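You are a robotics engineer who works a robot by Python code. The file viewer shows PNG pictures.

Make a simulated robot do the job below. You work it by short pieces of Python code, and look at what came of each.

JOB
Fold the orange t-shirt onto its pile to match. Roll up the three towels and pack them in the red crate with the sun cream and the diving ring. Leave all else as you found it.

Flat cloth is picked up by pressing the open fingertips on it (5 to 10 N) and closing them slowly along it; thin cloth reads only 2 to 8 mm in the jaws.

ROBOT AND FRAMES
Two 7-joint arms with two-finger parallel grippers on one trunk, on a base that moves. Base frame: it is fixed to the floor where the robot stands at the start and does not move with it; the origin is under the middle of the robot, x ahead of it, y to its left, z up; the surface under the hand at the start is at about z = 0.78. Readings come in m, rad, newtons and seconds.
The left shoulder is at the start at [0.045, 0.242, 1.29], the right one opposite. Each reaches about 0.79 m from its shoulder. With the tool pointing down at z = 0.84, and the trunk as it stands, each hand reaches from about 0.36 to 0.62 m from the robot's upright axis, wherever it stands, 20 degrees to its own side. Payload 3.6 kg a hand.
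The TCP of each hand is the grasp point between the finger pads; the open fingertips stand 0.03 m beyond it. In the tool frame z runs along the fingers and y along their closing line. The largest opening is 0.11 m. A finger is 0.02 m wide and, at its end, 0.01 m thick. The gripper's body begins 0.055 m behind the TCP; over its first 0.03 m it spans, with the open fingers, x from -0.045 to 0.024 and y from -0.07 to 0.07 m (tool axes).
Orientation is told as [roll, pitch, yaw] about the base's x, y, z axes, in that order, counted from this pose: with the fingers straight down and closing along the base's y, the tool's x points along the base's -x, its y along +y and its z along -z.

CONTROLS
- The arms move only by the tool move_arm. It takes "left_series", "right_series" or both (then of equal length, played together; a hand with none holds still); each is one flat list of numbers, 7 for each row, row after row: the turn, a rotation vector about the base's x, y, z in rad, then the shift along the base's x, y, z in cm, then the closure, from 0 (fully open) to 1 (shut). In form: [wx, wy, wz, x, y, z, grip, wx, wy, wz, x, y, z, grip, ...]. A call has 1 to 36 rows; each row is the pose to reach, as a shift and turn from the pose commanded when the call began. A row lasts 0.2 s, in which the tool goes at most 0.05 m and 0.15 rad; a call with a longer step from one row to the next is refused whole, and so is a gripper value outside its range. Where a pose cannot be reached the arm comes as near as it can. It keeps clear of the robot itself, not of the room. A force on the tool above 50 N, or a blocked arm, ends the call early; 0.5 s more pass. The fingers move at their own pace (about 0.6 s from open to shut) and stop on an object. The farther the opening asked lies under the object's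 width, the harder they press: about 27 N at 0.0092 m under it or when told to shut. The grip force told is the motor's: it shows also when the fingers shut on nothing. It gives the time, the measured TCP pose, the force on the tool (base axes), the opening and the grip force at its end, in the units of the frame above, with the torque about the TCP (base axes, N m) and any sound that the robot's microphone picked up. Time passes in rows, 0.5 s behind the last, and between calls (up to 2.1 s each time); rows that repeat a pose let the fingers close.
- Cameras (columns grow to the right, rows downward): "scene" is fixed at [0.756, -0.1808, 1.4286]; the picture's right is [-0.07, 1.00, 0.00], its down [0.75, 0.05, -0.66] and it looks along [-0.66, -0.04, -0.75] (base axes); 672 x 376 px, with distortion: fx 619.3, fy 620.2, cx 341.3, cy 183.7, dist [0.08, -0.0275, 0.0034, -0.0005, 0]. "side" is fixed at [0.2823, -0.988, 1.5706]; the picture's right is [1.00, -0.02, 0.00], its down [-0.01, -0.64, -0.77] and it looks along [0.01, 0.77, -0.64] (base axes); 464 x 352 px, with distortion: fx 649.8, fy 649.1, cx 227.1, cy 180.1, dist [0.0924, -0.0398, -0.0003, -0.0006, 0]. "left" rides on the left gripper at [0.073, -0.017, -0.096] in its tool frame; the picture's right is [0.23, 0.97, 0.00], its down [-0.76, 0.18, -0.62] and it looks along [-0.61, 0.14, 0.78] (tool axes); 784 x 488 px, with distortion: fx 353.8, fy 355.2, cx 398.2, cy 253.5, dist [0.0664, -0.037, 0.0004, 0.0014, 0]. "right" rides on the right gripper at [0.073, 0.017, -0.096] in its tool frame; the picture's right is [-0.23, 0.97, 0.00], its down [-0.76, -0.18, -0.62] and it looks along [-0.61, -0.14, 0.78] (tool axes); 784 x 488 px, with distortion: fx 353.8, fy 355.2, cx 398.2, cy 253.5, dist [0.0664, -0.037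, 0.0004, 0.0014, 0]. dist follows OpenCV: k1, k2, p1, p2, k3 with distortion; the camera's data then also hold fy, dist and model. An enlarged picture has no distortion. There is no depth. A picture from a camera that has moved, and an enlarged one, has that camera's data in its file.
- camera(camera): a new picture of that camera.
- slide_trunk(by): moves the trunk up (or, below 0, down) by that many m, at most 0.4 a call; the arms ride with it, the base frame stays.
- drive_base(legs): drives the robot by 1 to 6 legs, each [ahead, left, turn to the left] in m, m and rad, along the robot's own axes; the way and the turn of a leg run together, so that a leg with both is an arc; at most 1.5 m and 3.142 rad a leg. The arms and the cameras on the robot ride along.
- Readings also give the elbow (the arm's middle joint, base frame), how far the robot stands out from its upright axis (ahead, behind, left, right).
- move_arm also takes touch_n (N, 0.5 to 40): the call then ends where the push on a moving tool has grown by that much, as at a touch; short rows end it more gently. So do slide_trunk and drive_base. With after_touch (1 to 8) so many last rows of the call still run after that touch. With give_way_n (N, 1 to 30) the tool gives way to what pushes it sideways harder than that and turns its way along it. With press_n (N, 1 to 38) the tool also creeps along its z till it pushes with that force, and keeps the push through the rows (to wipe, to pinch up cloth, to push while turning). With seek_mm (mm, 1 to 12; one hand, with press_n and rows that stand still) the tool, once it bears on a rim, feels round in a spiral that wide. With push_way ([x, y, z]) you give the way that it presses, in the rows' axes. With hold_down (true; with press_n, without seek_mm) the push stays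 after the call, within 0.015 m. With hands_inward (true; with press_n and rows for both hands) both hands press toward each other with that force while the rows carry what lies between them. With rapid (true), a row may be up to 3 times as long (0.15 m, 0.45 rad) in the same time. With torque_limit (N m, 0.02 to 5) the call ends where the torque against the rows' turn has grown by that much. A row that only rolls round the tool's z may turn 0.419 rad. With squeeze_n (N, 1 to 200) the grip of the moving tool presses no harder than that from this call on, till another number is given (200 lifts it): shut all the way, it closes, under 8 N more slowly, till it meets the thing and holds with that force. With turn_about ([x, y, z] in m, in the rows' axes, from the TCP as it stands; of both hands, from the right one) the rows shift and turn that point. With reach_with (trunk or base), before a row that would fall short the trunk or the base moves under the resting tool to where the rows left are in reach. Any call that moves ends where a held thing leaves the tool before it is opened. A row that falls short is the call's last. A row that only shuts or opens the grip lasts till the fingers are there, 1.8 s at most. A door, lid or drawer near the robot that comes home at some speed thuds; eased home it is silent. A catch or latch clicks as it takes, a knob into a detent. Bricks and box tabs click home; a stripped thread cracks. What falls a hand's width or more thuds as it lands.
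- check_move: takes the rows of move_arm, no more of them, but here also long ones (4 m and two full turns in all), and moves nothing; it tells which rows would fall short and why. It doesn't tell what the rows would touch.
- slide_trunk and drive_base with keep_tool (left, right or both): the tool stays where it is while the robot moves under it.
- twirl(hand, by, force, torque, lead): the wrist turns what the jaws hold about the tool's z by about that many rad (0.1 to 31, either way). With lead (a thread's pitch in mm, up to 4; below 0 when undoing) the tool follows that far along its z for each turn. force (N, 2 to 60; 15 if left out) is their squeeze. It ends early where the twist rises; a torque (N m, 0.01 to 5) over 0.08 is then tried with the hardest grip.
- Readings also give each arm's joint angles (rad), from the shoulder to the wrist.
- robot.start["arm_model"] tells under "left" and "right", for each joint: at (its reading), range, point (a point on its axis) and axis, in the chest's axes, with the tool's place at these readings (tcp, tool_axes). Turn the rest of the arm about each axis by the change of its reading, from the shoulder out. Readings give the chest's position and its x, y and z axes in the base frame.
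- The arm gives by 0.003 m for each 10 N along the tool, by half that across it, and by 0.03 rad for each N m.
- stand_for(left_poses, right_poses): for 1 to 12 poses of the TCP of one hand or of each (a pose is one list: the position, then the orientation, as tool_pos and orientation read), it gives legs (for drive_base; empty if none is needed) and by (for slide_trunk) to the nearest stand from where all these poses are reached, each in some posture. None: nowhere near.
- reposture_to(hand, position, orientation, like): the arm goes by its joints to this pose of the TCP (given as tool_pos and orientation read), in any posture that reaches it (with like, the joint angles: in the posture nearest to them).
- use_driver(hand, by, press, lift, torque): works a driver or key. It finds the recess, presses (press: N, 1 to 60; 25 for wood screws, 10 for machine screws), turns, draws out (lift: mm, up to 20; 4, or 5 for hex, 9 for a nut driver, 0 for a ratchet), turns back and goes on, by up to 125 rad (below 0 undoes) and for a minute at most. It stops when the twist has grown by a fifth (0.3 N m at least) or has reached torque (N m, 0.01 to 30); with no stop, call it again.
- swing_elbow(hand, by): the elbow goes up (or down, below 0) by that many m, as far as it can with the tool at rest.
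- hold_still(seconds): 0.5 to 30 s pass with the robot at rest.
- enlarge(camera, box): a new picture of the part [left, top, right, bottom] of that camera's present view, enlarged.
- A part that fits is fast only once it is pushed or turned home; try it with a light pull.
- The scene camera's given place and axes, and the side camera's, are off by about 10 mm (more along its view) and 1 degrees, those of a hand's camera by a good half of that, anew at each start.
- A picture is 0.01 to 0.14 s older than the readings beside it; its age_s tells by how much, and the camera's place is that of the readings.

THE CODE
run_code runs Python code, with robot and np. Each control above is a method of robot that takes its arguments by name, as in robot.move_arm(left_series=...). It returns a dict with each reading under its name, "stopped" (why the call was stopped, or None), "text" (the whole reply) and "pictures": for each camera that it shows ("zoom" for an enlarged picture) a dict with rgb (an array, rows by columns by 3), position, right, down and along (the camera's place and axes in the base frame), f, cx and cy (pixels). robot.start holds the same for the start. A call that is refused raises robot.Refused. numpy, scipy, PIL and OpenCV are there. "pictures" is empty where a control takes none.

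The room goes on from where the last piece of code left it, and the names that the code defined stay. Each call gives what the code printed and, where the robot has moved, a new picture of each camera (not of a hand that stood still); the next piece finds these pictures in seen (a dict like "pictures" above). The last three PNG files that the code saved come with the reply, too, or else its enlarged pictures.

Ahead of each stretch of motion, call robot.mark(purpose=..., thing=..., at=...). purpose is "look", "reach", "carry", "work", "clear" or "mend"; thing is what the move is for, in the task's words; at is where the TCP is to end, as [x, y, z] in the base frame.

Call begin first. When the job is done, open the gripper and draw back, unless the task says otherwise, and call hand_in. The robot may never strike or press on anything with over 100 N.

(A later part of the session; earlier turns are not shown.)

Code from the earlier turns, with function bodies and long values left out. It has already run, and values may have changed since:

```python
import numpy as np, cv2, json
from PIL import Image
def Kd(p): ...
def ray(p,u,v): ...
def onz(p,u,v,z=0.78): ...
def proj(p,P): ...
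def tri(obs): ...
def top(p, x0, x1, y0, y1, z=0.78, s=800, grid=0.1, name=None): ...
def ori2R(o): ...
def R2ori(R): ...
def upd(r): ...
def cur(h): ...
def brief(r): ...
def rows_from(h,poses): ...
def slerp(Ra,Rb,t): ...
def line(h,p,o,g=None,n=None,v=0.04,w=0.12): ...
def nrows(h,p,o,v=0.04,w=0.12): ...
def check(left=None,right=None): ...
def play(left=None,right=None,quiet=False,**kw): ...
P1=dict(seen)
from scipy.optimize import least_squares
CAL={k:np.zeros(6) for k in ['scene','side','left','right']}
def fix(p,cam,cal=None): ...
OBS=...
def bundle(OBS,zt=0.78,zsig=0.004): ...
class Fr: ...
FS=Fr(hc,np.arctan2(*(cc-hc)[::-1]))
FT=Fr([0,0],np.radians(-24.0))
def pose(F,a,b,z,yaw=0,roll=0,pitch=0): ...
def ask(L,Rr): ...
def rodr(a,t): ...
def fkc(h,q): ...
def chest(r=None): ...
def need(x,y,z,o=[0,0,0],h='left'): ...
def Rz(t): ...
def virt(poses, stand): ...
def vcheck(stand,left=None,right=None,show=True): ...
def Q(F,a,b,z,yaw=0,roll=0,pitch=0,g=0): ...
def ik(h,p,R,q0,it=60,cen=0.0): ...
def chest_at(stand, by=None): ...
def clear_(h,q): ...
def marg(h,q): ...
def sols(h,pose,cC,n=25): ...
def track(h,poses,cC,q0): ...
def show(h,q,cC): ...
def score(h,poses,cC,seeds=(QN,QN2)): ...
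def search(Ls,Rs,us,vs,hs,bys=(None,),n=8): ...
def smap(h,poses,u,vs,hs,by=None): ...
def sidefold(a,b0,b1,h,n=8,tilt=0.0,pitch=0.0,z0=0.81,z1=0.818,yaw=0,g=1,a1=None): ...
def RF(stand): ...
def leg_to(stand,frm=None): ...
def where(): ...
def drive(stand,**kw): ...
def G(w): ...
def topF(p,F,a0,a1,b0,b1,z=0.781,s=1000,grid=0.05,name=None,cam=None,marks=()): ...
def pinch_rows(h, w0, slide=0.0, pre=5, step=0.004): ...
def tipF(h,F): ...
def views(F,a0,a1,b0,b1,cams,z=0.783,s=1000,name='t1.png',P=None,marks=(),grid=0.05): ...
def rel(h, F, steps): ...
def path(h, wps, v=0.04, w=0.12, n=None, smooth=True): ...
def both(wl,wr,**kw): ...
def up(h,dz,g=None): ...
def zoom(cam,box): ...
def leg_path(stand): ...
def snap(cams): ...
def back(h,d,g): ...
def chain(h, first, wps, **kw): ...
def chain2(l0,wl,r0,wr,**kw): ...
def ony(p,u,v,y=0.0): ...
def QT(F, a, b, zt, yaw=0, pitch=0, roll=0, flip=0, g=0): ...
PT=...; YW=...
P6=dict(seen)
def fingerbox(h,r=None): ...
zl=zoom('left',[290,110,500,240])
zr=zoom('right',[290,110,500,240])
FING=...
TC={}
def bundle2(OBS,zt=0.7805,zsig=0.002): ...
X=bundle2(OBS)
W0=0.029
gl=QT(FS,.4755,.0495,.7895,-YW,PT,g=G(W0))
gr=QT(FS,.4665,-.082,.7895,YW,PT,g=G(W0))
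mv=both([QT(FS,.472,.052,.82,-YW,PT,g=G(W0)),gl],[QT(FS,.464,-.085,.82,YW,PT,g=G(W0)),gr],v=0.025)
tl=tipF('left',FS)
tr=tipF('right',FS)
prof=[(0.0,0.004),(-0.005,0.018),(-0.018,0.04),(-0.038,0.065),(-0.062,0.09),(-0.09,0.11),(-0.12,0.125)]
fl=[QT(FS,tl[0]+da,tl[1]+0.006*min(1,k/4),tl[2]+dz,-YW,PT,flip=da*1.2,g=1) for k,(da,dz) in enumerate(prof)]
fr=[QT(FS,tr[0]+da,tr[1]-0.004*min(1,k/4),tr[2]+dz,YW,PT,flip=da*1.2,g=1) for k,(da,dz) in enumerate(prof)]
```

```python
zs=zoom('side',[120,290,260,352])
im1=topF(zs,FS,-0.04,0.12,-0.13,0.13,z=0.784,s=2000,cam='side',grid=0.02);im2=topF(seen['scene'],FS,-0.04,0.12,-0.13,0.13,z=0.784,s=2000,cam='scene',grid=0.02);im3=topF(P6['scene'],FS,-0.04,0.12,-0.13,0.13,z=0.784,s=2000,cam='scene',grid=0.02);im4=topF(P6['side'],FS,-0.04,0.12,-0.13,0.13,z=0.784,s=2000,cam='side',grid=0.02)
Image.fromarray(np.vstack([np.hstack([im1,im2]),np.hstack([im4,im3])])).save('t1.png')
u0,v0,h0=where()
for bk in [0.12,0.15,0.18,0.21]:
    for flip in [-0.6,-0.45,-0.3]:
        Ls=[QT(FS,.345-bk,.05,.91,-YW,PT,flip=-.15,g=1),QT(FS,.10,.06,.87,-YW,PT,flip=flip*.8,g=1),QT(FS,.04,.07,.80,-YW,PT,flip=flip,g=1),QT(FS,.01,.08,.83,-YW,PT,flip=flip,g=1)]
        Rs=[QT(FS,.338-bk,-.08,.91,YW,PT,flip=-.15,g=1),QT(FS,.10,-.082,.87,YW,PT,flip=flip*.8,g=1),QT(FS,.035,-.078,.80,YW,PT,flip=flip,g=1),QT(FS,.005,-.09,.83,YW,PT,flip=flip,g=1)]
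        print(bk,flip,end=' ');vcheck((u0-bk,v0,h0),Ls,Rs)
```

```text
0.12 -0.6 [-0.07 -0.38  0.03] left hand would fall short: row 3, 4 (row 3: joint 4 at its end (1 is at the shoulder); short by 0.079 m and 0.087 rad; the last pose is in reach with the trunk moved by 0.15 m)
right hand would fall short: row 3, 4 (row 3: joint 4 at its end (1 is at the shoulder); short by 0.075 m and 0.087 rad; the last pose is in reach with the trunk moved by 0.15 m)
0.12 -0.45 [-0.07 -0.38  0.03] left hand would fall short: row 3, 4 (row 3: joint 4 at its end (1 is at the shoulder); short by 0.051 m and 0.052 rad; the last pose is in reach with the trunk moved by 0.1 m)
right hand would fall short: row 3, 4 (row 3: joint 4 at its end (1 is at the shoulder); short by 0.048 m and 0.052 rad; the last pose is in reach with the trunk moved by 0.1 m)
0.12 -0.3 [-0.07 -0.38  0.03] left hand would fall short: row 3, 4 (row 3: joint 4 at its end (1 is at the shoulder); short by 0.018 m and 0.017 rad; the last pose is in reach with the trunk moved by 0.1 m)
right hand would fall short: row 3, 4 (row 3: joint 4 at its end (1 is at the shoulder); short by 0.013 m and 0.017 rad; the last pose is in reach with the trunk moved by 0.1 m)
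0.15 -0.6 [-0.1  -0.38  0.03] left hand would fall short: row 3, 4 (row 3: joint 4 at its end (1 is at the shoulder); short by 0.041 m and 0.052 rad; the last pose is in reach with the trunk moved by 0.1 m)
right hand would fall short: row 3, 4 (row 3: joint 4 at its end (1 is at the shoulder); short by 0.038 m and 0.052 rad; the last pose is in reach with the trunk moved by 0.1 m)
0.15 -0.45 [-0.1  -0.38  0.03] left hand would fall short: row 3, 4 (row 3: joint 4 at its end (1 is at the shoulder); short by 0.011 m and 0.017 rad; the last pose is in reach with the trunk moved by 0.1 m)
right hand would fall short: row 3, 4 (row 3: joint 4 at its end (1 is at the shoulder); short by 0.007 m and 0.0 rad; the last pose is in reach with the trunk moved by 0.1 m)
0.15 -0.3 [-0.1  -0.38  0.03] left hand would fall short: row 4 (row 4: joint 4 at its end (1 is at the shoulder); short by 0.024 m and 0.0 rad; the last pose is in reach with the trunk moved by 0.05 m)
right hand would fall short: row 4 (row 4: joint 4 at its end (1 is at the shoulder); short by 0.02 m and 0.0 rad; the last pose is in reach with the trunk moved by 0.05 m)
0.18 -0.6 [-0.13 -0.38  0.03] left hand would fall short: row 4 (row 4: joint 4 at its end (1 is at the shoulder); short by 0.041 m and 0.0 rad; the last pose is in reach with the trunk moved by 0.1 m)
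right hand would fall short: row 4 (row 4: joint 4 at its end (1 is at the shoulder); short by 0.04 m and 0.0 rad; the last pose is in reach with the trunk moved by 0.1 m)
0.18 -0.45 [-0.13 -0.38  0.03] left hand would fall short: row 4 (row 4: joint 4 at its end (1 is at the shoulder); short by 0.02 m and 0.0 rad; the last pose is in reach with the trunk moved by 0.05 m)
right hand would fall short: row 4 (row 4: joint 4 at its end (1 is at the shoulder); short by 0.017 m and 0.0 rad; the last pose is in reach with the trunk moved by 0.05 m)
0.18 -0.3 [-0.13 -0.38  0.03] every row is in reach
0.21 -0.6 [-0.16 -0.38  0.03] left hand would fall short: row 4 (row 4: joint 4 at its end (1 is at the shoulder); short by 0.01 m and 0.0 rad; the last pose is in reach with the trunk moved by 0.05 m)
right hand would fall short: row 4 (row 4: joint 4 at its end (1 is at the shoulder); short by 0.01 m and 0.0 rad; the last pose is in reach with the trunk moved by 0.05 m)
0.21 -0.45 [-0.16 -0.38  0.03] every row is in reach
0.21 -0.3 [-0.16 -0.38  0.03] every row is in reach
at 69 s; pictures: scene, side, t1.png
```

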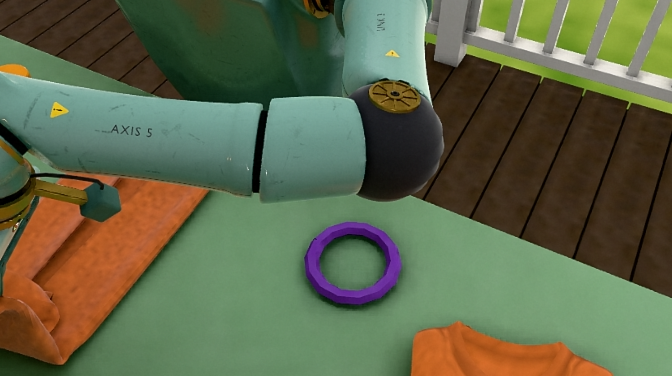

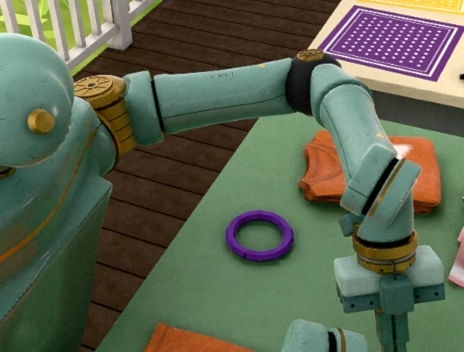

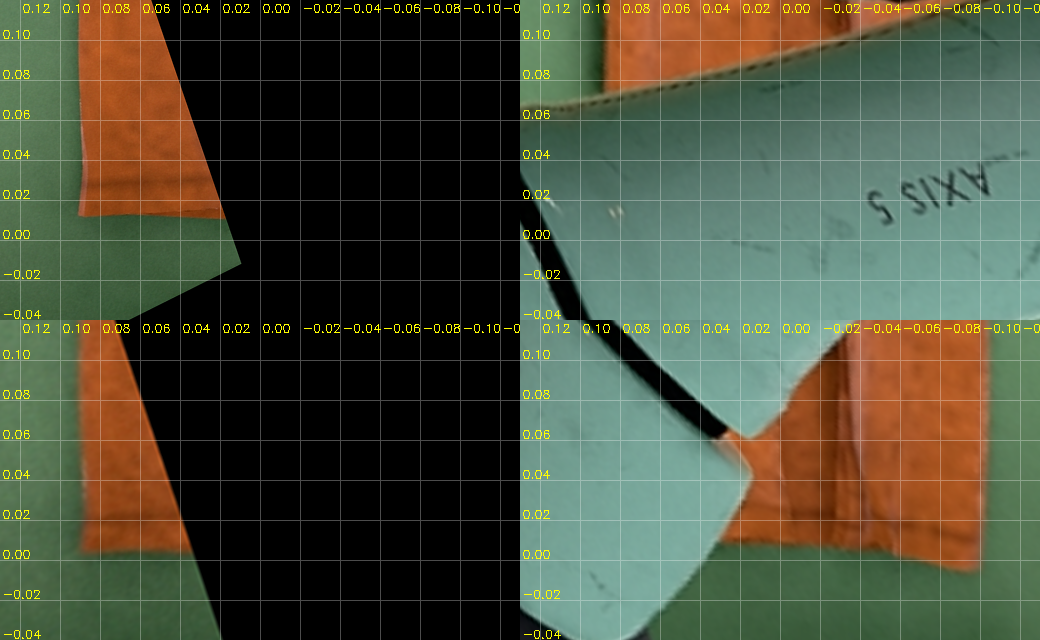

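```python
robot.mark(purpose="work",thing="the orange t-shirt: fold it in half",at=list(map(float,FS.w(.036,.07,.83))))
r=upd(robot.drive_base(legs=[[-0.21,0,0]]));brief(r);print(where())
tl=tipF('left',FS);tr=tipF('right',FS);print(tl,tr)
if not r['stopped']:
    def arc(t0,t1,sgn):
        out=[]
        for t in np.arange(1,7)/6*0.8:
            fa=np.sin(t*np.pi/2);fz=t
            out.append(QT(FS,t0[0]+(t1[0]-t0[0])*fa,t0[1]+(t1[1]-t0[1])*min(1,t*2),t0[2]+(t1[2]-t0[2])*fz,-sgn*YW,PT,flip=-0.15-0.33*t,g=1))
        return out
    fl=arc(tl,[.037,.070,.797],1);fr=arc(tr,[.029,-.079,.797],-1)
    if 'every row' in check(left=fl,right=fr)['text']: r=play(left=fl,right=fr)
```

```text
t 71.6 stopped: None
  left [0.2795, -0.4398, 0.934] [0.133, -0.351, -1.55] F [-0.3, -0.3, 0.1] open 0.0034 g 3.0 elb [0.2151, -0.0911, 1.066]
  right [0.2203, -0.5716, 0.9333] [-0.135, -0.354, 0.834] F [1.1, 0.3, -0.4] open 0.0019 g 26.8 elb [-0.058, -0.778, 1.023]
  base [-0.3145, -0.2769, -0.393] chest [-0.204, -0.3258, 1.0328] [0.8757, -0.3598, -0.3221] trunk [-0.143, 0.62]
(-0.1746846699609089, -0.38087941146857535, 0.025879020478639103)
[0.13689646 0.05752098 0.90607791] [ 0.1275431  -0.07054461  0.90541623]
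every row is in reach
t 73.9 stopped: None
  left [0.188, -0.3911, 0.844] [0.417, -0.443, -1.661] F [-0.8, -1.1, -0.4] open 0.0034 g 3.4 elb [0.2089, -0.035, 1.0118]
  right [0.1227, -0.5442, 0.8438] [-0.417, -0.442, 0.947] F [1.5, 1.2, 0.6] open 0.0019 g 26.9 elb [-0.114, -0.8141, 0.9569]
  base [-0.3144, -0.277, -0.393] chest [-0.2041, -0.3257, 1.0329] [0.8758, -0.3599, -0.3217] trunk [-0.143, 0.62]
  > left joints allow a turn about the tool's z of: [4.014, -2.094]
  > right joints allow a turn about the tool's z of: [2.094, -3.84]
at 74 s; pictures: scene, right, left, side
```

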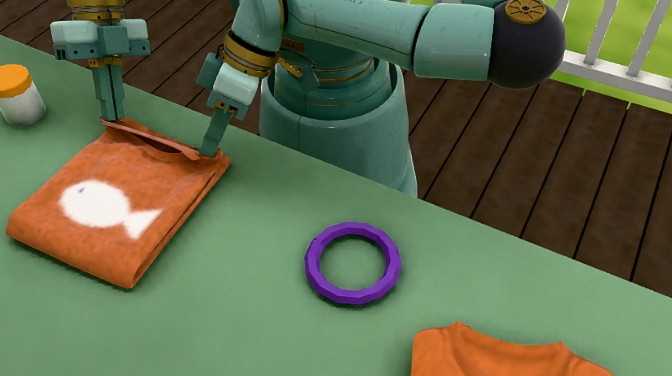

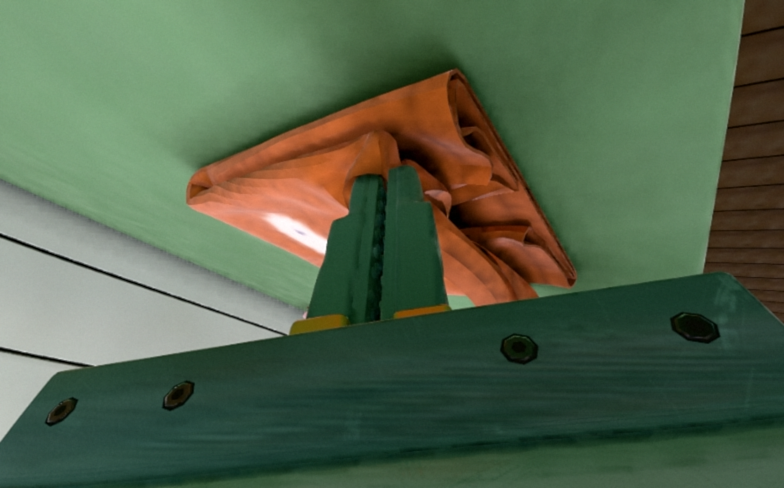

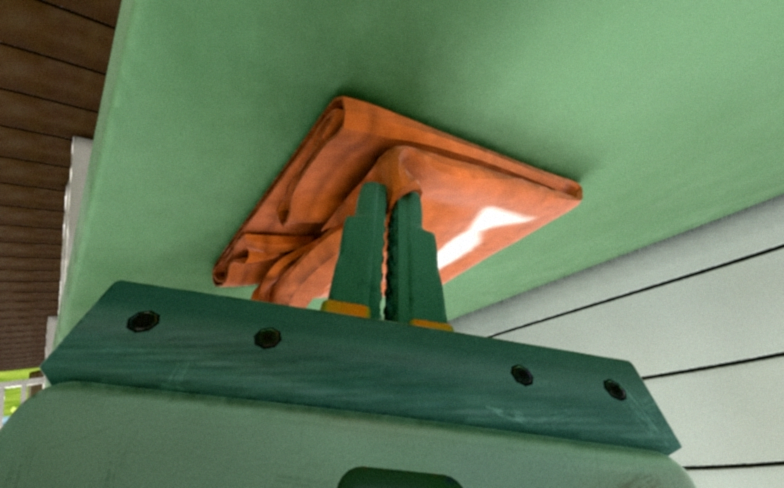

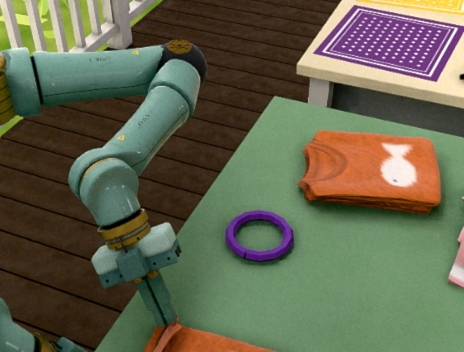

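```python
zs=zoom('scene',[70,90,250,200]);Image.fromarray(zs['rgb']).resize((1344,756),Image.LANCZOS).save('t2.png')
zs2=zoom('scene',[0,90,260,300])
topF(zs2,FS,-0.04,0.32,-0.15,0.13,z=0.797,s=2000,cam='scene',grid=0.02,name='t1.png')
print(tipF('left',FS),tipF('right',FS))
```

```text
[0.04150303 0.07110651 0.81921851] [ 0.03376205 -0.07890519  0.81900676]
at 74 s; pictures: t2.png, t1.png
```

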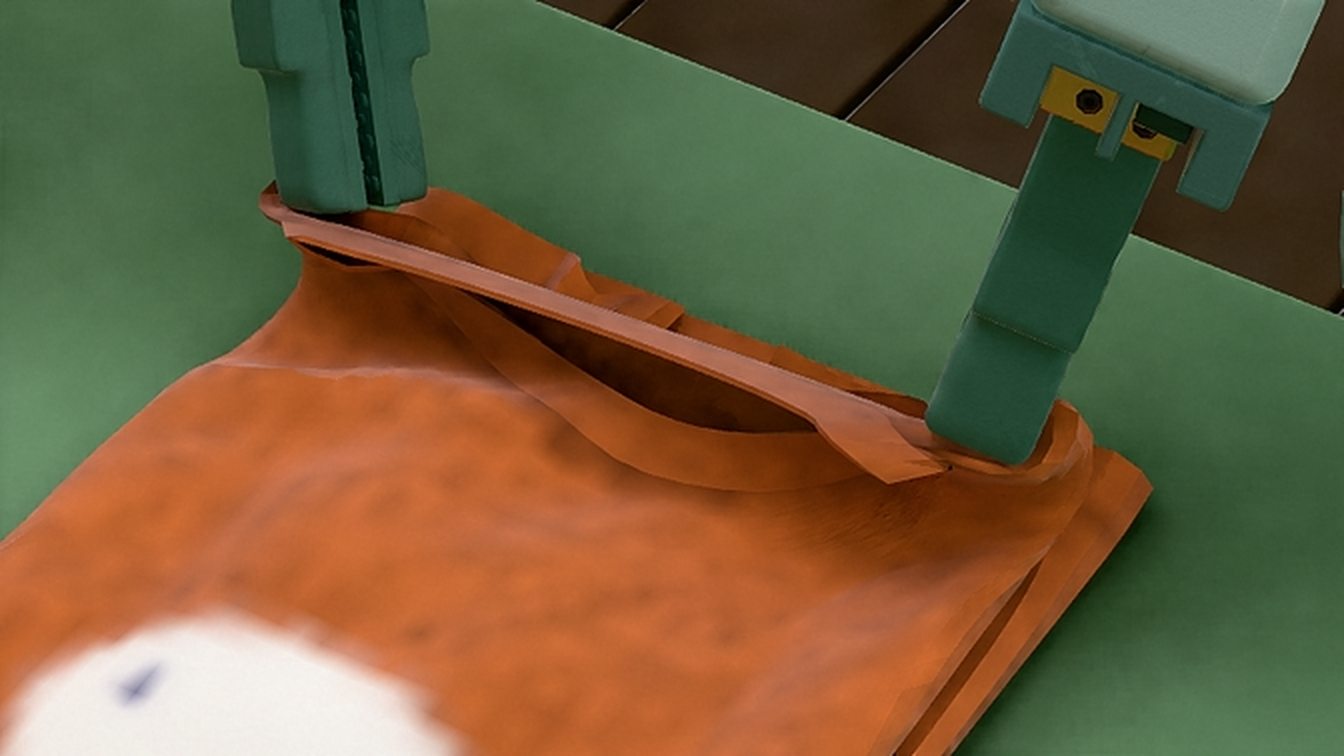

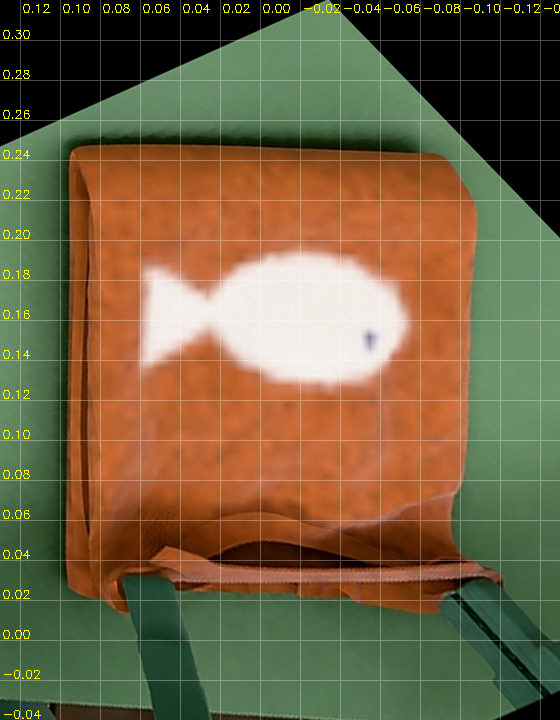

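```python
def lay(h,sgn):
    t=tipF(h,FS);st_=[(-.006,-.004,0),(-.012,-.008,0),(-.015,-.009,.016),(-.022,-.008,.02),(-.032,-.006,.02),(-.042,.002,.02),(-.048,.02,.02),(-.045,.05,.024)]
    fp=[-.42,-.42,-.42,-.40,-.36,-.3,-.22,-.12]
    return [QT(FS,t[0]+da,t[1],t[2]+dz,-sgn*YW,PT,flip=f,g=G(w)) for (da,dz,w),f in zip(st_,fp)]
fl=lay('left',1);fr=lay('right',-1)
mv=chain2(fl,[QT(FS,.10,.11,.92,-1.45,-0.1,g=G(0.034))],fr,[QT(FS,.10,-.125,.92,1.45,-0.1,g=G(0.034))])
if 'every row' in check(**mv)['text']:
    robot.mark(purpose="clear",thing="the orange t-shirt",at=list(map(float,mv['left'][-1][0])))
    r=play(**mv)
    zs2=zoom('scene',[0,90,260,300]);Image.fromarray(zs2['rgb']).resize((1344,756),Image.LANCZOS).save('t2.png')
    topF(zs2,FS,-0.04,0.32,-0.15,0.13,z=0.797,s=2000,cam='scene',grid=0.02,name='t1.png')
```

```text
every row is in reach
t 77.4 stopped: None
  left [0.2682, -0.3852, 0.9495] [-0.004, -0.101, -1.808] F [-0.1, -0.4, 0.2] open 0.0347 g 0.0 elb [0.2101, -0.0869, 1.091]
  right [0.1836, -0.6117, 0.9495] [0.0, -0.101, 1.094] F [0.1, 0.7, -0.2] open 0.0349 g 0.1 elb [-0.0609, -0.7789, 1.058]
  base [-0.3144, -0.277, -0.393] chest [-0.2034, -0.3256, 1.0319] [0.8754, -0.3597, -0.323] trunk [-0.143, 0.62]
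  > left joints allow a turn about the tool's z of: [3.84, -3.316]
  > right joints allow a turn about the tool's z of: [3.316, -3.84]
at 77 s; pictures: scene, right, left, side, t2.png, t1.png
```

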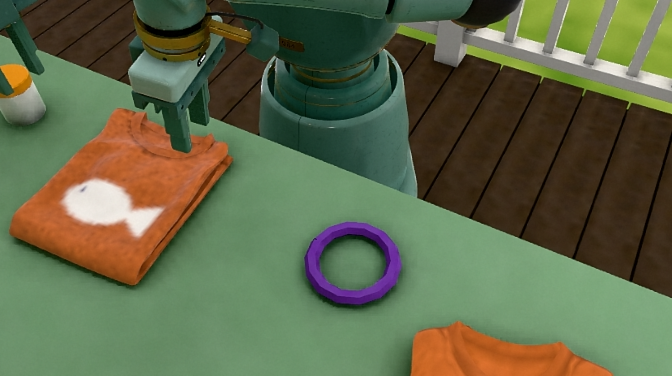

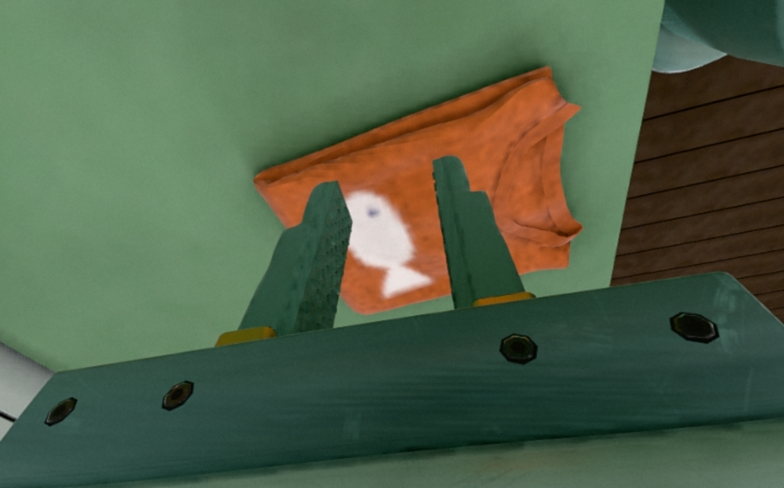

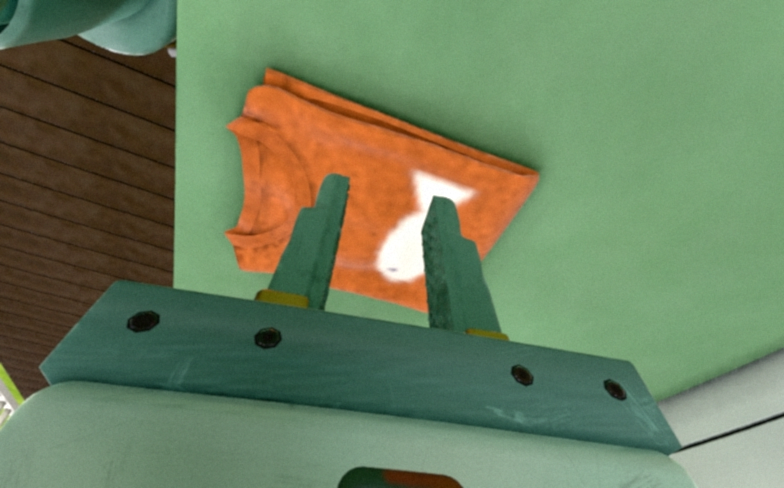

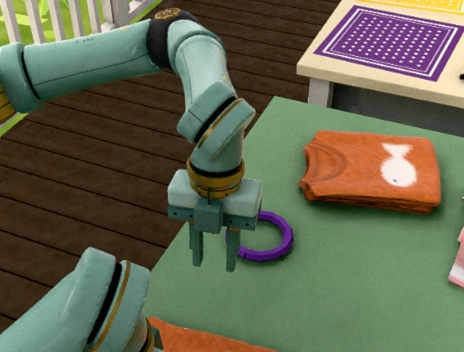

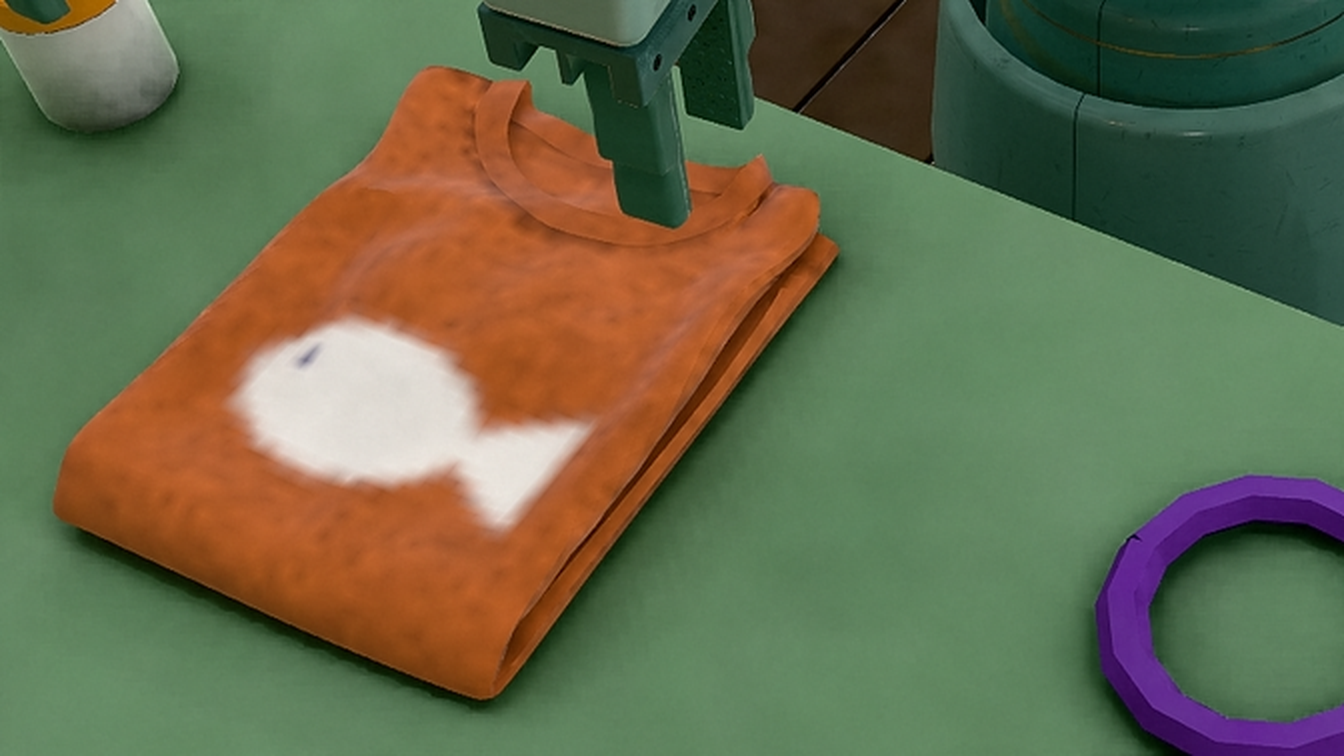

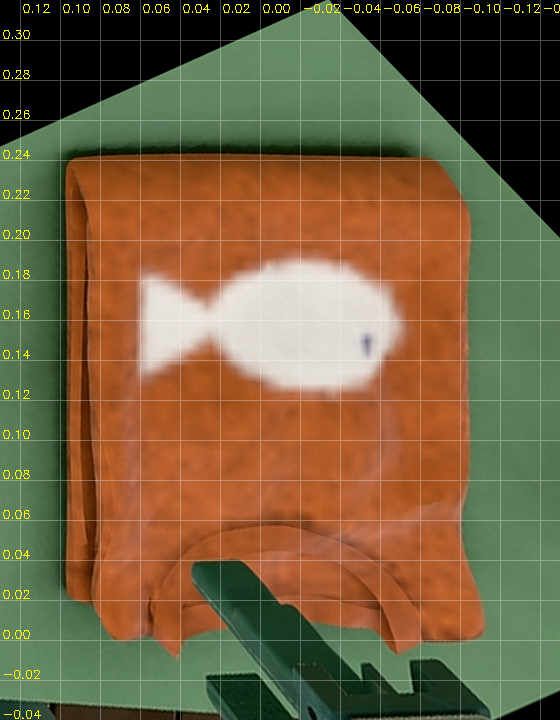

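```python
robot.mark(purpose="reach",thing="the folded orange t-shirt",at=list(map(float,FS.w(.225,.06,.82))))
r=upd(robot.drive_base(legs=[[0.12,0,0]]));brief(r);print(where())
P7=snap(['left','right','scene'])
views(FS,0.14,0.30,-0.13,0.13,['left','right','scene'],s=1750,z=0.79,grid=0.02,P=P7)
```

```text
t 80.2 stopped: None
  left [0.3801, -0.4313, 0.9494] [-0.004, -0.101, -1.808] F [-0.3, -0.3, 0.2] open 0.0347 g 0.0 elb [0.3219, -0.133, 1.091]
  right [0.2953, -0.6575, 0.9489] [0.0, -0.101, 1.093] F [0.0, 0.2, 0.0] open 0.0349 g 0.0 elb [0.0512, -0.825, 1.0579]
  base [-0.1989, -0.3271, -0.388] chest [-0.0918, -0.3718, 1.0319] [0.8753, -0.3596, -0.3232] trunk [-0.142, 0.621]
(-0.048660635575019054, -0.3797206375026714, 0.030879020478639108)
at 80 s; pictures: scene, right, left, side, t1.png
```

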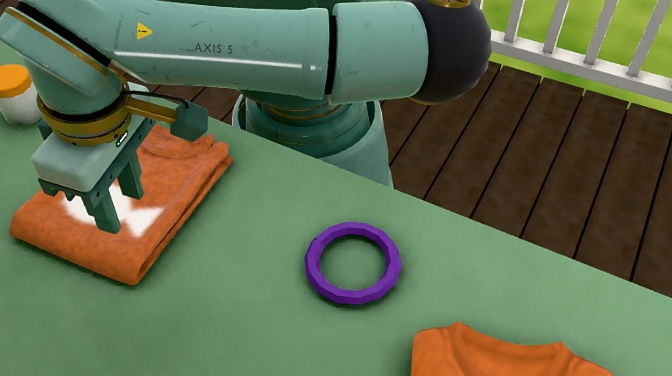

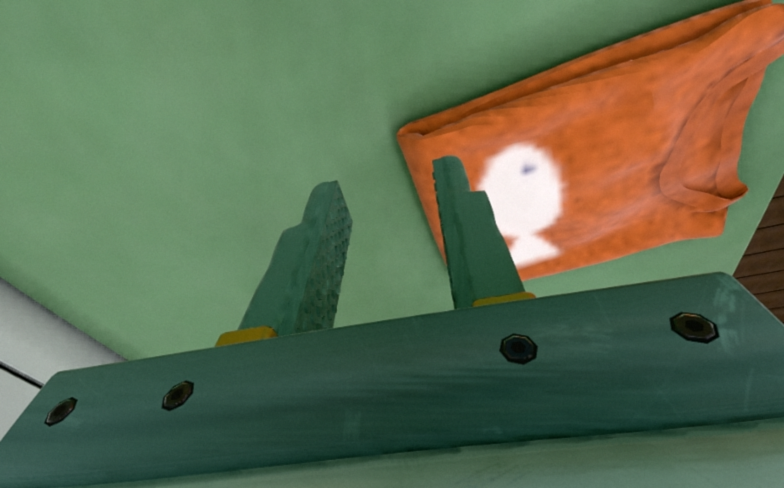

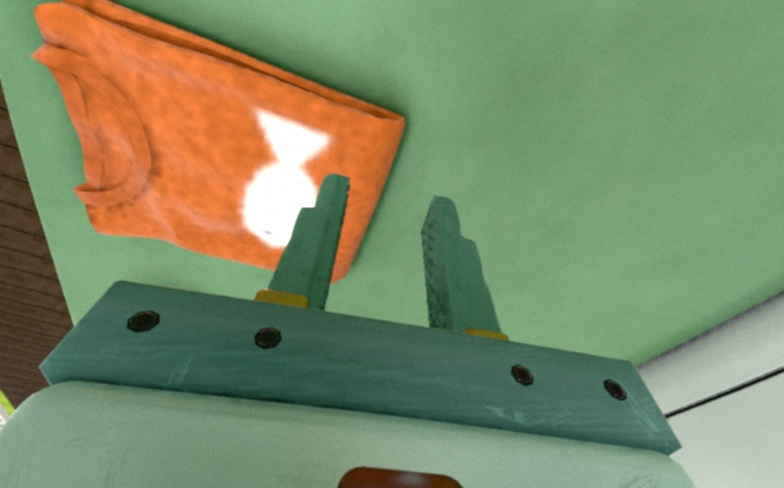

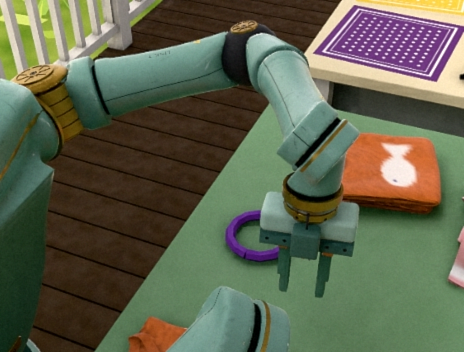

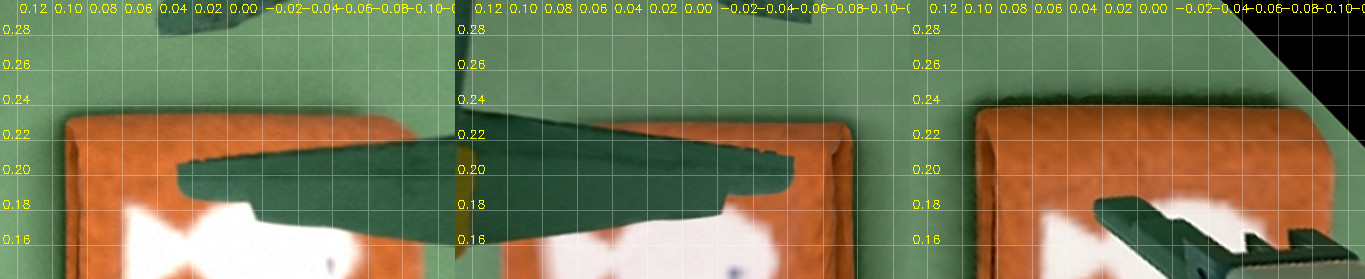

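```python
W0=0.05;LE=0.2
gl=QT(FS,.219,.066,.7905,-np.pi/2,-0.06,flip=LE,g=G(W0));gr=QT(FS,.214,-.069,.7905,np.pi/2,-0.06,flip=LE,g=G(W0))
mv=both([QT(FS,.224,.07,.83,-np.pi/2,-0.06,flip=LE,g=G(W0)),gl],[QT(FS,.219,-.073,.83,np.pi/2,-0.06,flip=LE,g=G(W0)),gr],v=0.03)
def scoop_rows(h,w0,side,pre=5,step=0.005,dive=0.002,wend=0.0145):
    # the finger on the tool's side*y stays where it is, the other sweeps in
    p,R=cur(h);y=R[:,1];out=[(p,R,G(w0))]*pre
    for w in list(np.arange(w0-step,wend,-step))+[0,0,0]:
        out.append((p+side*y*(w0-max(w,0.009))/2-np.array([0,0,dive*min(1,(w0-w)/0.015)]),R,G(w)))
    return out
if 'every row' in check(**mv)['text']:
    r=play(**mv)
    if not r['stopped']:
        robot.mark(purpose="work",thing="the folded orange t-shirt: pinch the folded end",at=list(map(float,FS.w(.2,.066,.817))))
        r=play(left=scoop_rows('left',W0,-1),right=scoop_rows('right',W0,1),press_n=6)
        a=zoom('left',[270,90,520,250]);b=zoom('right',[270,80,520,240]);zs2=zoom('scene',[0,150,200,320])
```

```text
every row is in reach
t 81.8 stopped: None
  left [0.369, -0.4704, 0.8198] [-0.199, -0.061, -1.911] F [0.7, -0.6, 0.8] open 0.0507 g 0.1 elb [0.327, -0.1941, 1.0139]
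  right [0.3165, -0.5986, 0.8205] [0.199, -0.056, 1.203] F [-0.7, -0.1, -0.2] open 0.0499 g 0.0 elb [0.0969, -0.7669, 0.986]
  base [-0.1991, -0.327, -0.388] chest [-0.0922, -0.3716, 1.032] [0.8754, -0.3597, -0.3229] trunk [-0.142, 0.621]
  > left joints allow a turn about the tool's z of: [3.665, -3.316]
  > right joints allow a turn about the tool's z of: [3.316, -3.665]
t 85.0 stopped: None
  left [0.3483, -0.4644, 0.8168] [-0.201, -0.068, -1.915] F [1.2, -2.3, 6.9] open 0.0086 g 22.2 elb [0.3289, -0.182, 1.012]
  right [0.2961, -0.5907, 0.8151] [0.201, -0.063, 1.204] F [1.3, 1.0, 5.2] open 0.0077 g 24.9 elb [0.0892, -0.7779, 0.981]
  base [-0.199, -0.327, -0.388] chest [-0.0925, -0.3714, 1.032] [0.8756, -0.3598, -0.3224] trunk [-0.142, 0.621]
  > left joints allow a turn about the tool's z of: [3.665, -3.491]
  > right joints allow a turn about the tool's z of: [3.491, -3.665]
at 85 s; pictures: scene, right, left, side, 205_zoom.png, 206_zoom.png, 207_zoom.png
```

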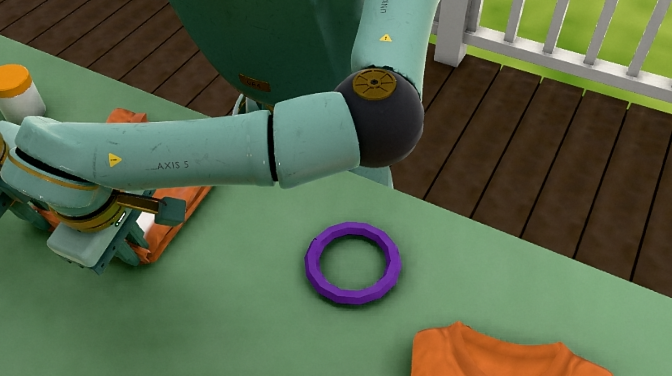

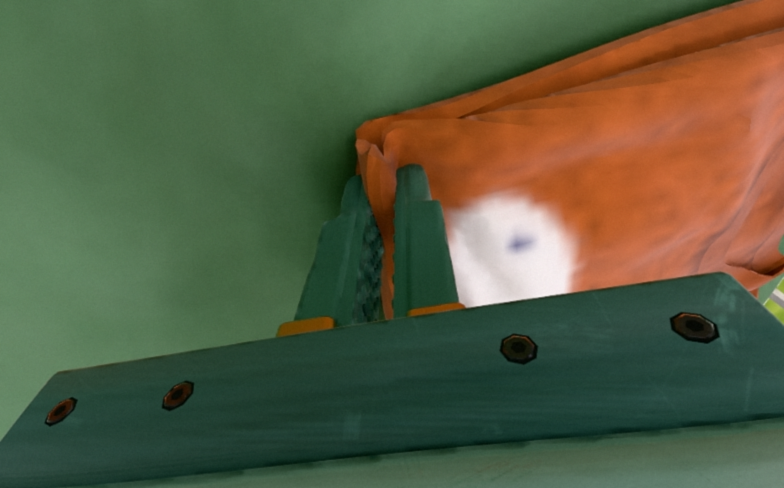

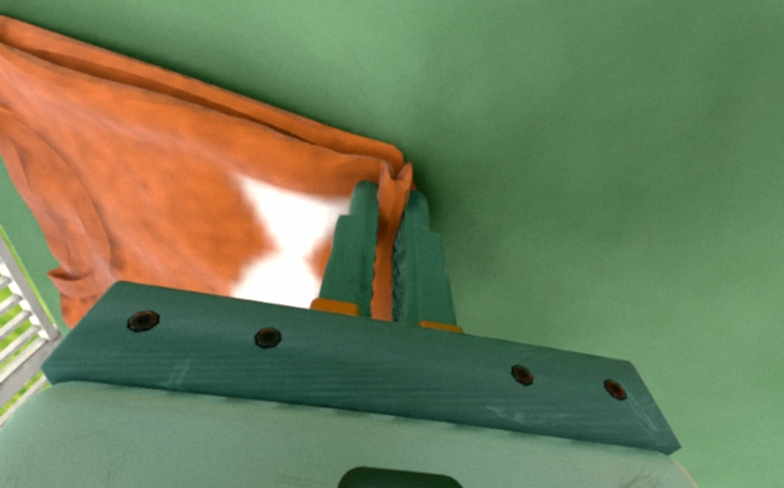

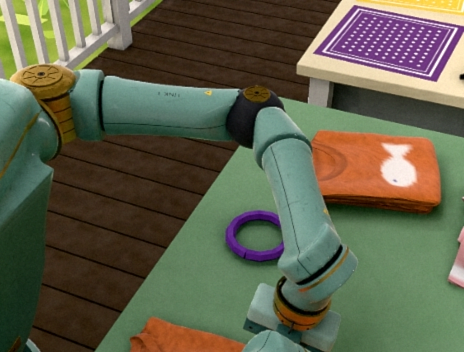

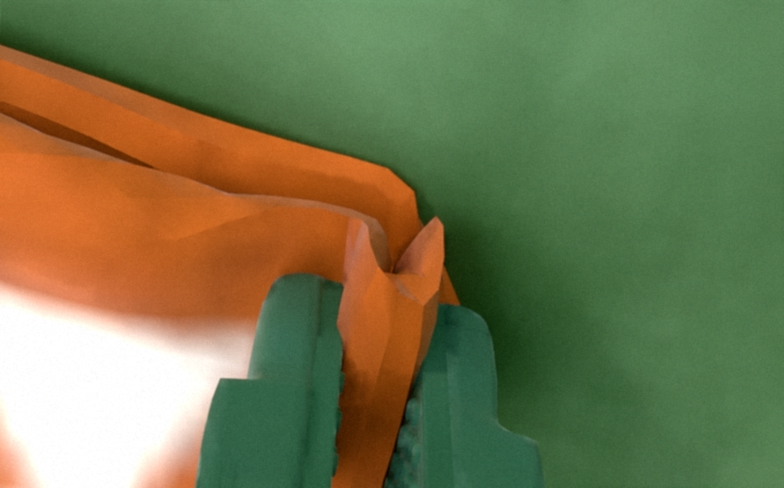

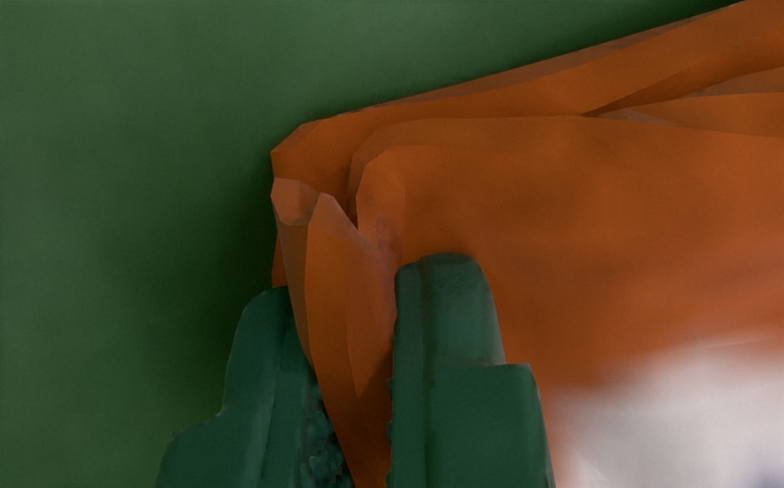

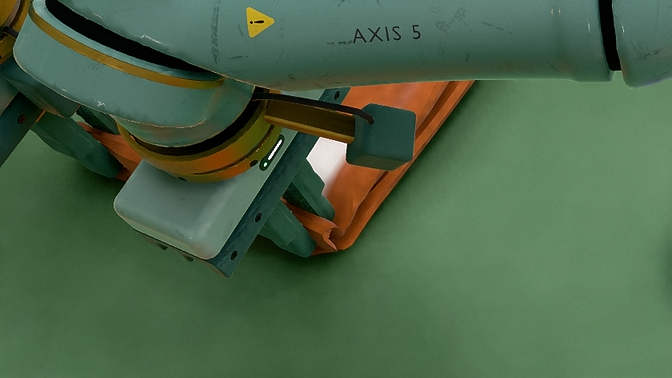

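```python
pc=(X['colR']+X['colL'])[:2]/2;FP=Fr(pc,np.radians(-9.5));print(FT.l(pc),FP.th-FT.th)
tl=tipF('left',FS);tr=tipF('right',FS);print(tl,tr)
def HP(F,a,bc,z,flip,half=0.069,g=1,lean=-0.06):
    return QT(F,a,bc+half,z,-np.pi/2,lean,flip=flip,g=g),QT(F,a,bc-half,z,np.pi/2,lean,flip=flip,g=g)
wl=[];wr=[]
for da,z,f in [(0,.80,.2),(-.02,.86,.15),(-.06,.95,.05),(-.09,1.02,0),(-.09,1.075,0)]:
    wl.append(QT(FS,tl[0]+da,tl[1]+0.001,z,-np.pi/2,-0.06,flip=f,g=1));wr.append(QT(FS,tr[0]+da+0.002,tr[1]-0.001,z,np.pi/2,-0.06,flip=f,g=1))
mv=both(wl,wr,v=0.022)
lay_=[HP(FP,0.01,0,1.07,0),HP(FP,.11,0,.93,.1),HP(FP,.215,0,.835,.35),HP(FP,.25,0,.87,.35)]
for stnd in [(0.0,0.04,0.25),(-0.02,0.035,0.25),(0.02,0.05,0.25)]: vcheck(stnd,[l for l,_ in lay_],[r_ for _,r_ in lay_])
if 'every row' in check(**mv)['text']:
    robot.mark(purpose="carry",thing="the folded orange t-shirt",at=list(map(float,lay_[2][0][0])))
    r=play(**mv)
```

```text
[0.40568192 0.14846569] 0.2530727415391778
[0.19652546 0.06445514 0.78747191] [ 0.19169812 -0.06813872  0.78576229]
[0.   0.04 0.25] left hand would fall short: row 1, 2, 4 (row 1: joint 5 at its end (1 is at the shoulder); short by 0.056 m and 0.035 rad; the last pose is in reach with the trunk moved by -0.1 m)
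right hand would fall short: row 1, 2, 4 (row 1: joint 5 at its end (1 is at the shoulder); short by 0.051 m and 0.035 rad; no clear posture reaches the last pose from here; it does with the base 0.1 m ahead and 0.0 to the left; it does wi
[-0.02  0.04  0.25] left hand would fall short: row 1, 2, 3, 4 (row 1: joint 5 at its end (1 is at the shoulder); short by 0.05 m and 0.035 rad; no clear posture reaches the last pose from here; it does with the base 0.1 m ahead and 0.0 to the left; it does with the tool turned by [-0.192, -0.489, 0.017] rad about the base axes)
right hand would fall short: row 1, 2, 3, 4 (row 1: joint 5 at its end (1 is at the shoulder); short by 0.048
[0.02 0.05 0.25] left hand would fall short: row 1, 2, 4 (row 1: joint 5 at its end (1 is at the shoulder); short by 0.06 m and 0.035 rad; the last pose is in reach with the trunk moved by -0.05 m)
right hand would fall short: row 1, 2, 4 (row 1: joint 5 at its end (1 is at the shoulder); short by 0.059 m and 0.035 rad; the last pose is in reach with the trunk moved by -0.05 m)
left hand would fall short: row 14, 15 (row 14: joint 5 at its end (1 is at the shoulder); short by 0.02 m and 0.0 rad; another posture of the arm reaches the last pose; with reach_with the robot looks for a place from which the rows are in reach)
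right hand would fall short: row 14, 15 (row 14: joint 5 at its end (1 is at the shoulder); short by 0.018 m and 0.0 rad; another posture of the arm reaches the last pose; with reach_with the robot looks for a place from which the rows are in reach)
at 85 s; pictures: scene, side
```

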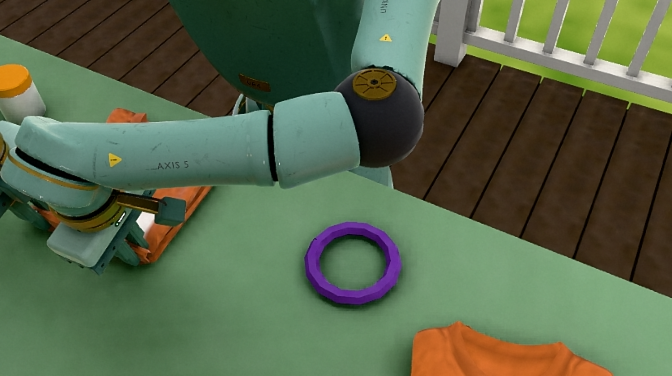

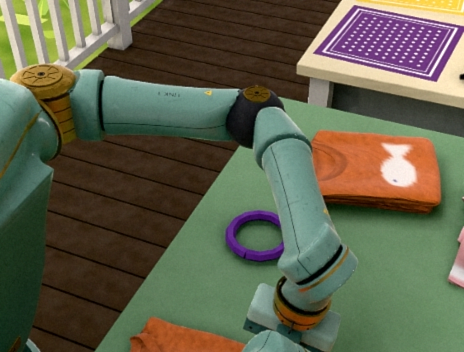

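```python
for ftop,ln in [(-0.3,-0.06),(-0.45,-0.06),(-0.3,-0.15),(0,-0.3)]:
    print(ftop,ln)
    lay_=[HP(FP,0.03,0,1.07,ftop,lean=ln),HP(FP,.01,0,1.03,ftop,lean=ln),HP(FP,.11,0,.93,0),HP(FP,.215,0,.835,.3),HP(FP,.235,0,.87,.25)]
    for stnd in [(0.01,0.045,0.25),(0.03,0.05,0.25)]: vcheck(stnd,[l for l,_ in lay_],[r_ for _,r_ in lay_])
```

```text
-0.3 -0.06
[0.01 0.04 0.25] every row is in reach
[0.03 0.05 0.25] every row is in reach
-0.45 -0.06
[0.01 0.04 0.25] every row is in reach
[0.03 0.05 0.25] every row is in reach
-0.3 -0.15
[0.01 0.04 0.25] every row is in reach
[0.03 0.05 0.25] every row is in reach
0 -0.3
[0.01 0.04 0.25] every row is in reach
[0.03 0.05 0.25] every row is in reach
at 85 s; pictures: scene, side
```

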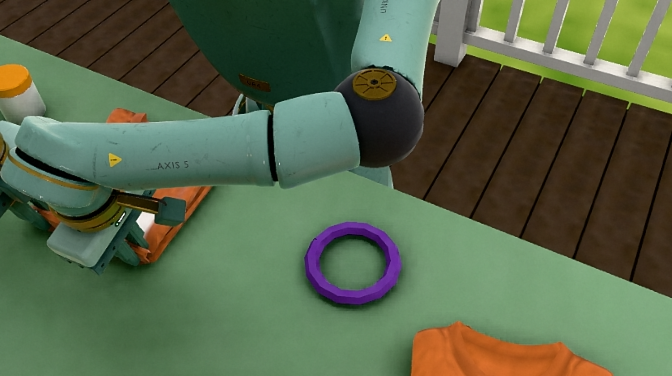

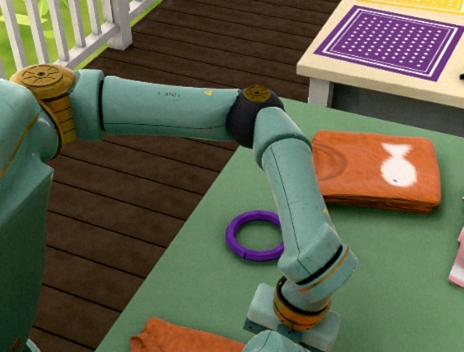

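```python
wl=[];wr=[]
for da,z,f in [(0,.80,.2),(-.02,.86,.1),(-.06,.95,-.1),(-.09,1.02,-.25),(-.09,1.07,-.3)]:
    wl.append(QT(FS,tl[0]+da,tl[1]+0.001,z,-np.pi/2,-0.06,flip=f,g=1));wr.append(QT(FS,tr[0]+da+0.002,tr[1]-0.001,z,np.pi/2,-0.06,flip=f,g=1))
mv=both(wl,wr,v=0.022)
if 'every row' in check(**mv)['text']:
    robot.mark(purpose="carry",thing="the folded orange t-shirt",at=list(map(float,lay_[3][0][0])))
    r=play(**mv)
```

```text
every row is in reach
t 88.3 stopped: None
  left [0.2503, -0.4269, 1.0963] [0.298, -0.047, -1.939] F [-0.5, -0.9, -1.5] open 0.008 g 20.6 elb [0.2641, -0.123, 1.2121]
  right [0.1995, -0.5557, 1.0965] [-0.299, -0.054, 1.231] F [0.6, 0.2, 0.1] open 0.0074 g 24.1 elb [0.0179, -0.792, 1.19]
  base [-0.1991, -0.327, -0.388] chest [-0.0921, -0.3717, 1.032] [0.8754, -0.3597, -0.3229] trunk [-0.142, 0.621]
  > left joints allow a turn about the tool's z of: [4.014, -2.793]
  > right joints allow a turn about the tool's z of: [2.793, -4.014]
at 88 s; pictures: scene, right, left, side
```

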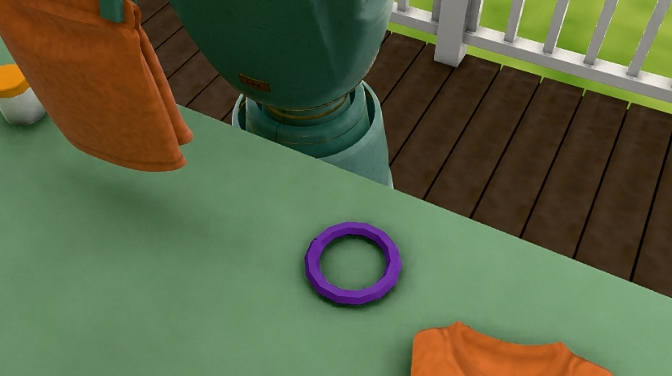

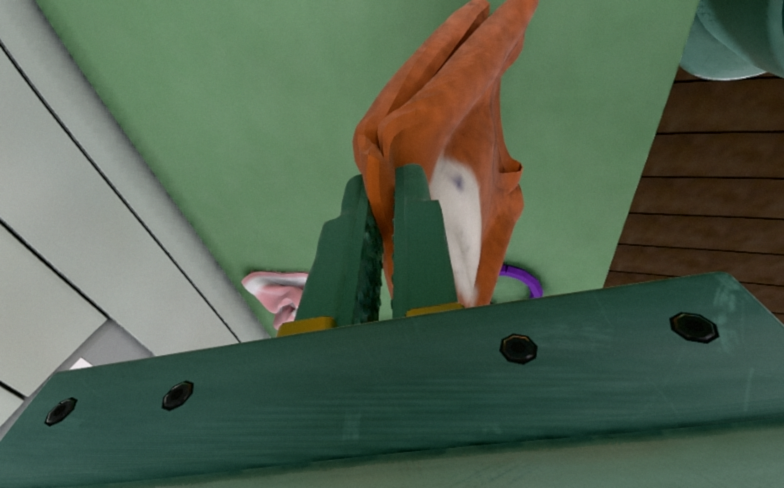

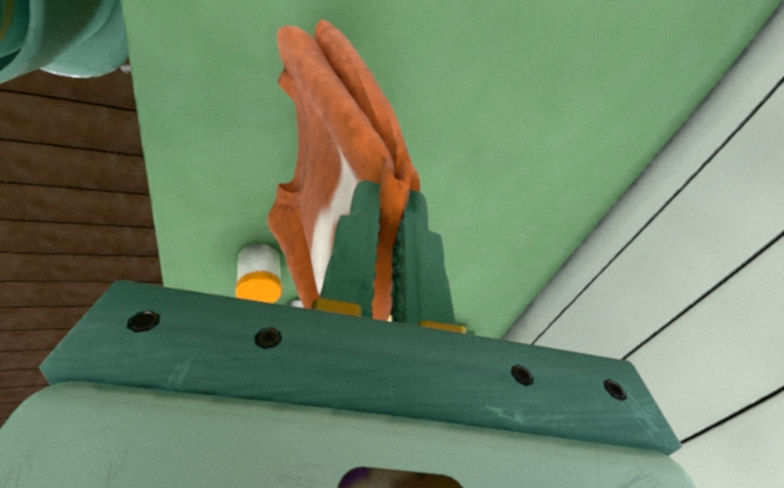

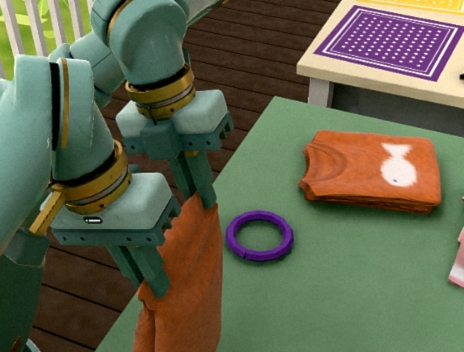

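```python
ST4=(0.01,0.045,0.25);print(leg_path(ST4))
r=drive(ST4)
print(tipF('left',FP),tipF('right',FP))
P8=snap(['left','right','scene','side'])
views(FP,-0.06,0.30,-0.14,0.14,['left','right','side','scene'],s=1250,z=0.811,grid=0.02,P=P8)
```

```text
(np.float64(-0.046), np.float64(0.01))
t 92.0 stopped: None
  left [0.4862, 0.044, 1.0966] [0.302, -0.051, -1.714] F [-0.8, -0.4, -0.7] open 0.008 g 20.6 elb [0.4319, 0.3438, 1.2109]
  right [0.4649, -0.0935, 1.0963] [-0.299, -0.054, 1.456] F [0.4, 0.7, -0.1] open 0.0074 g 23.4 elb [0.342, -0.365, 1.1899]
  base [0.0232, 0.0381, -0.16] chest [0.1399, 0.0205, 1.0321] [0.9341, -0.1532, -0.3224] trunk [-0.143, 0.62]
stand [0.006 0.044 0.259]
[0.05129076 0.08022255 1.06799494] [ 0.05276985 -0.05565321  1.06767284]
at 92 s; pictures: scene, right, left, side, t1.png
```

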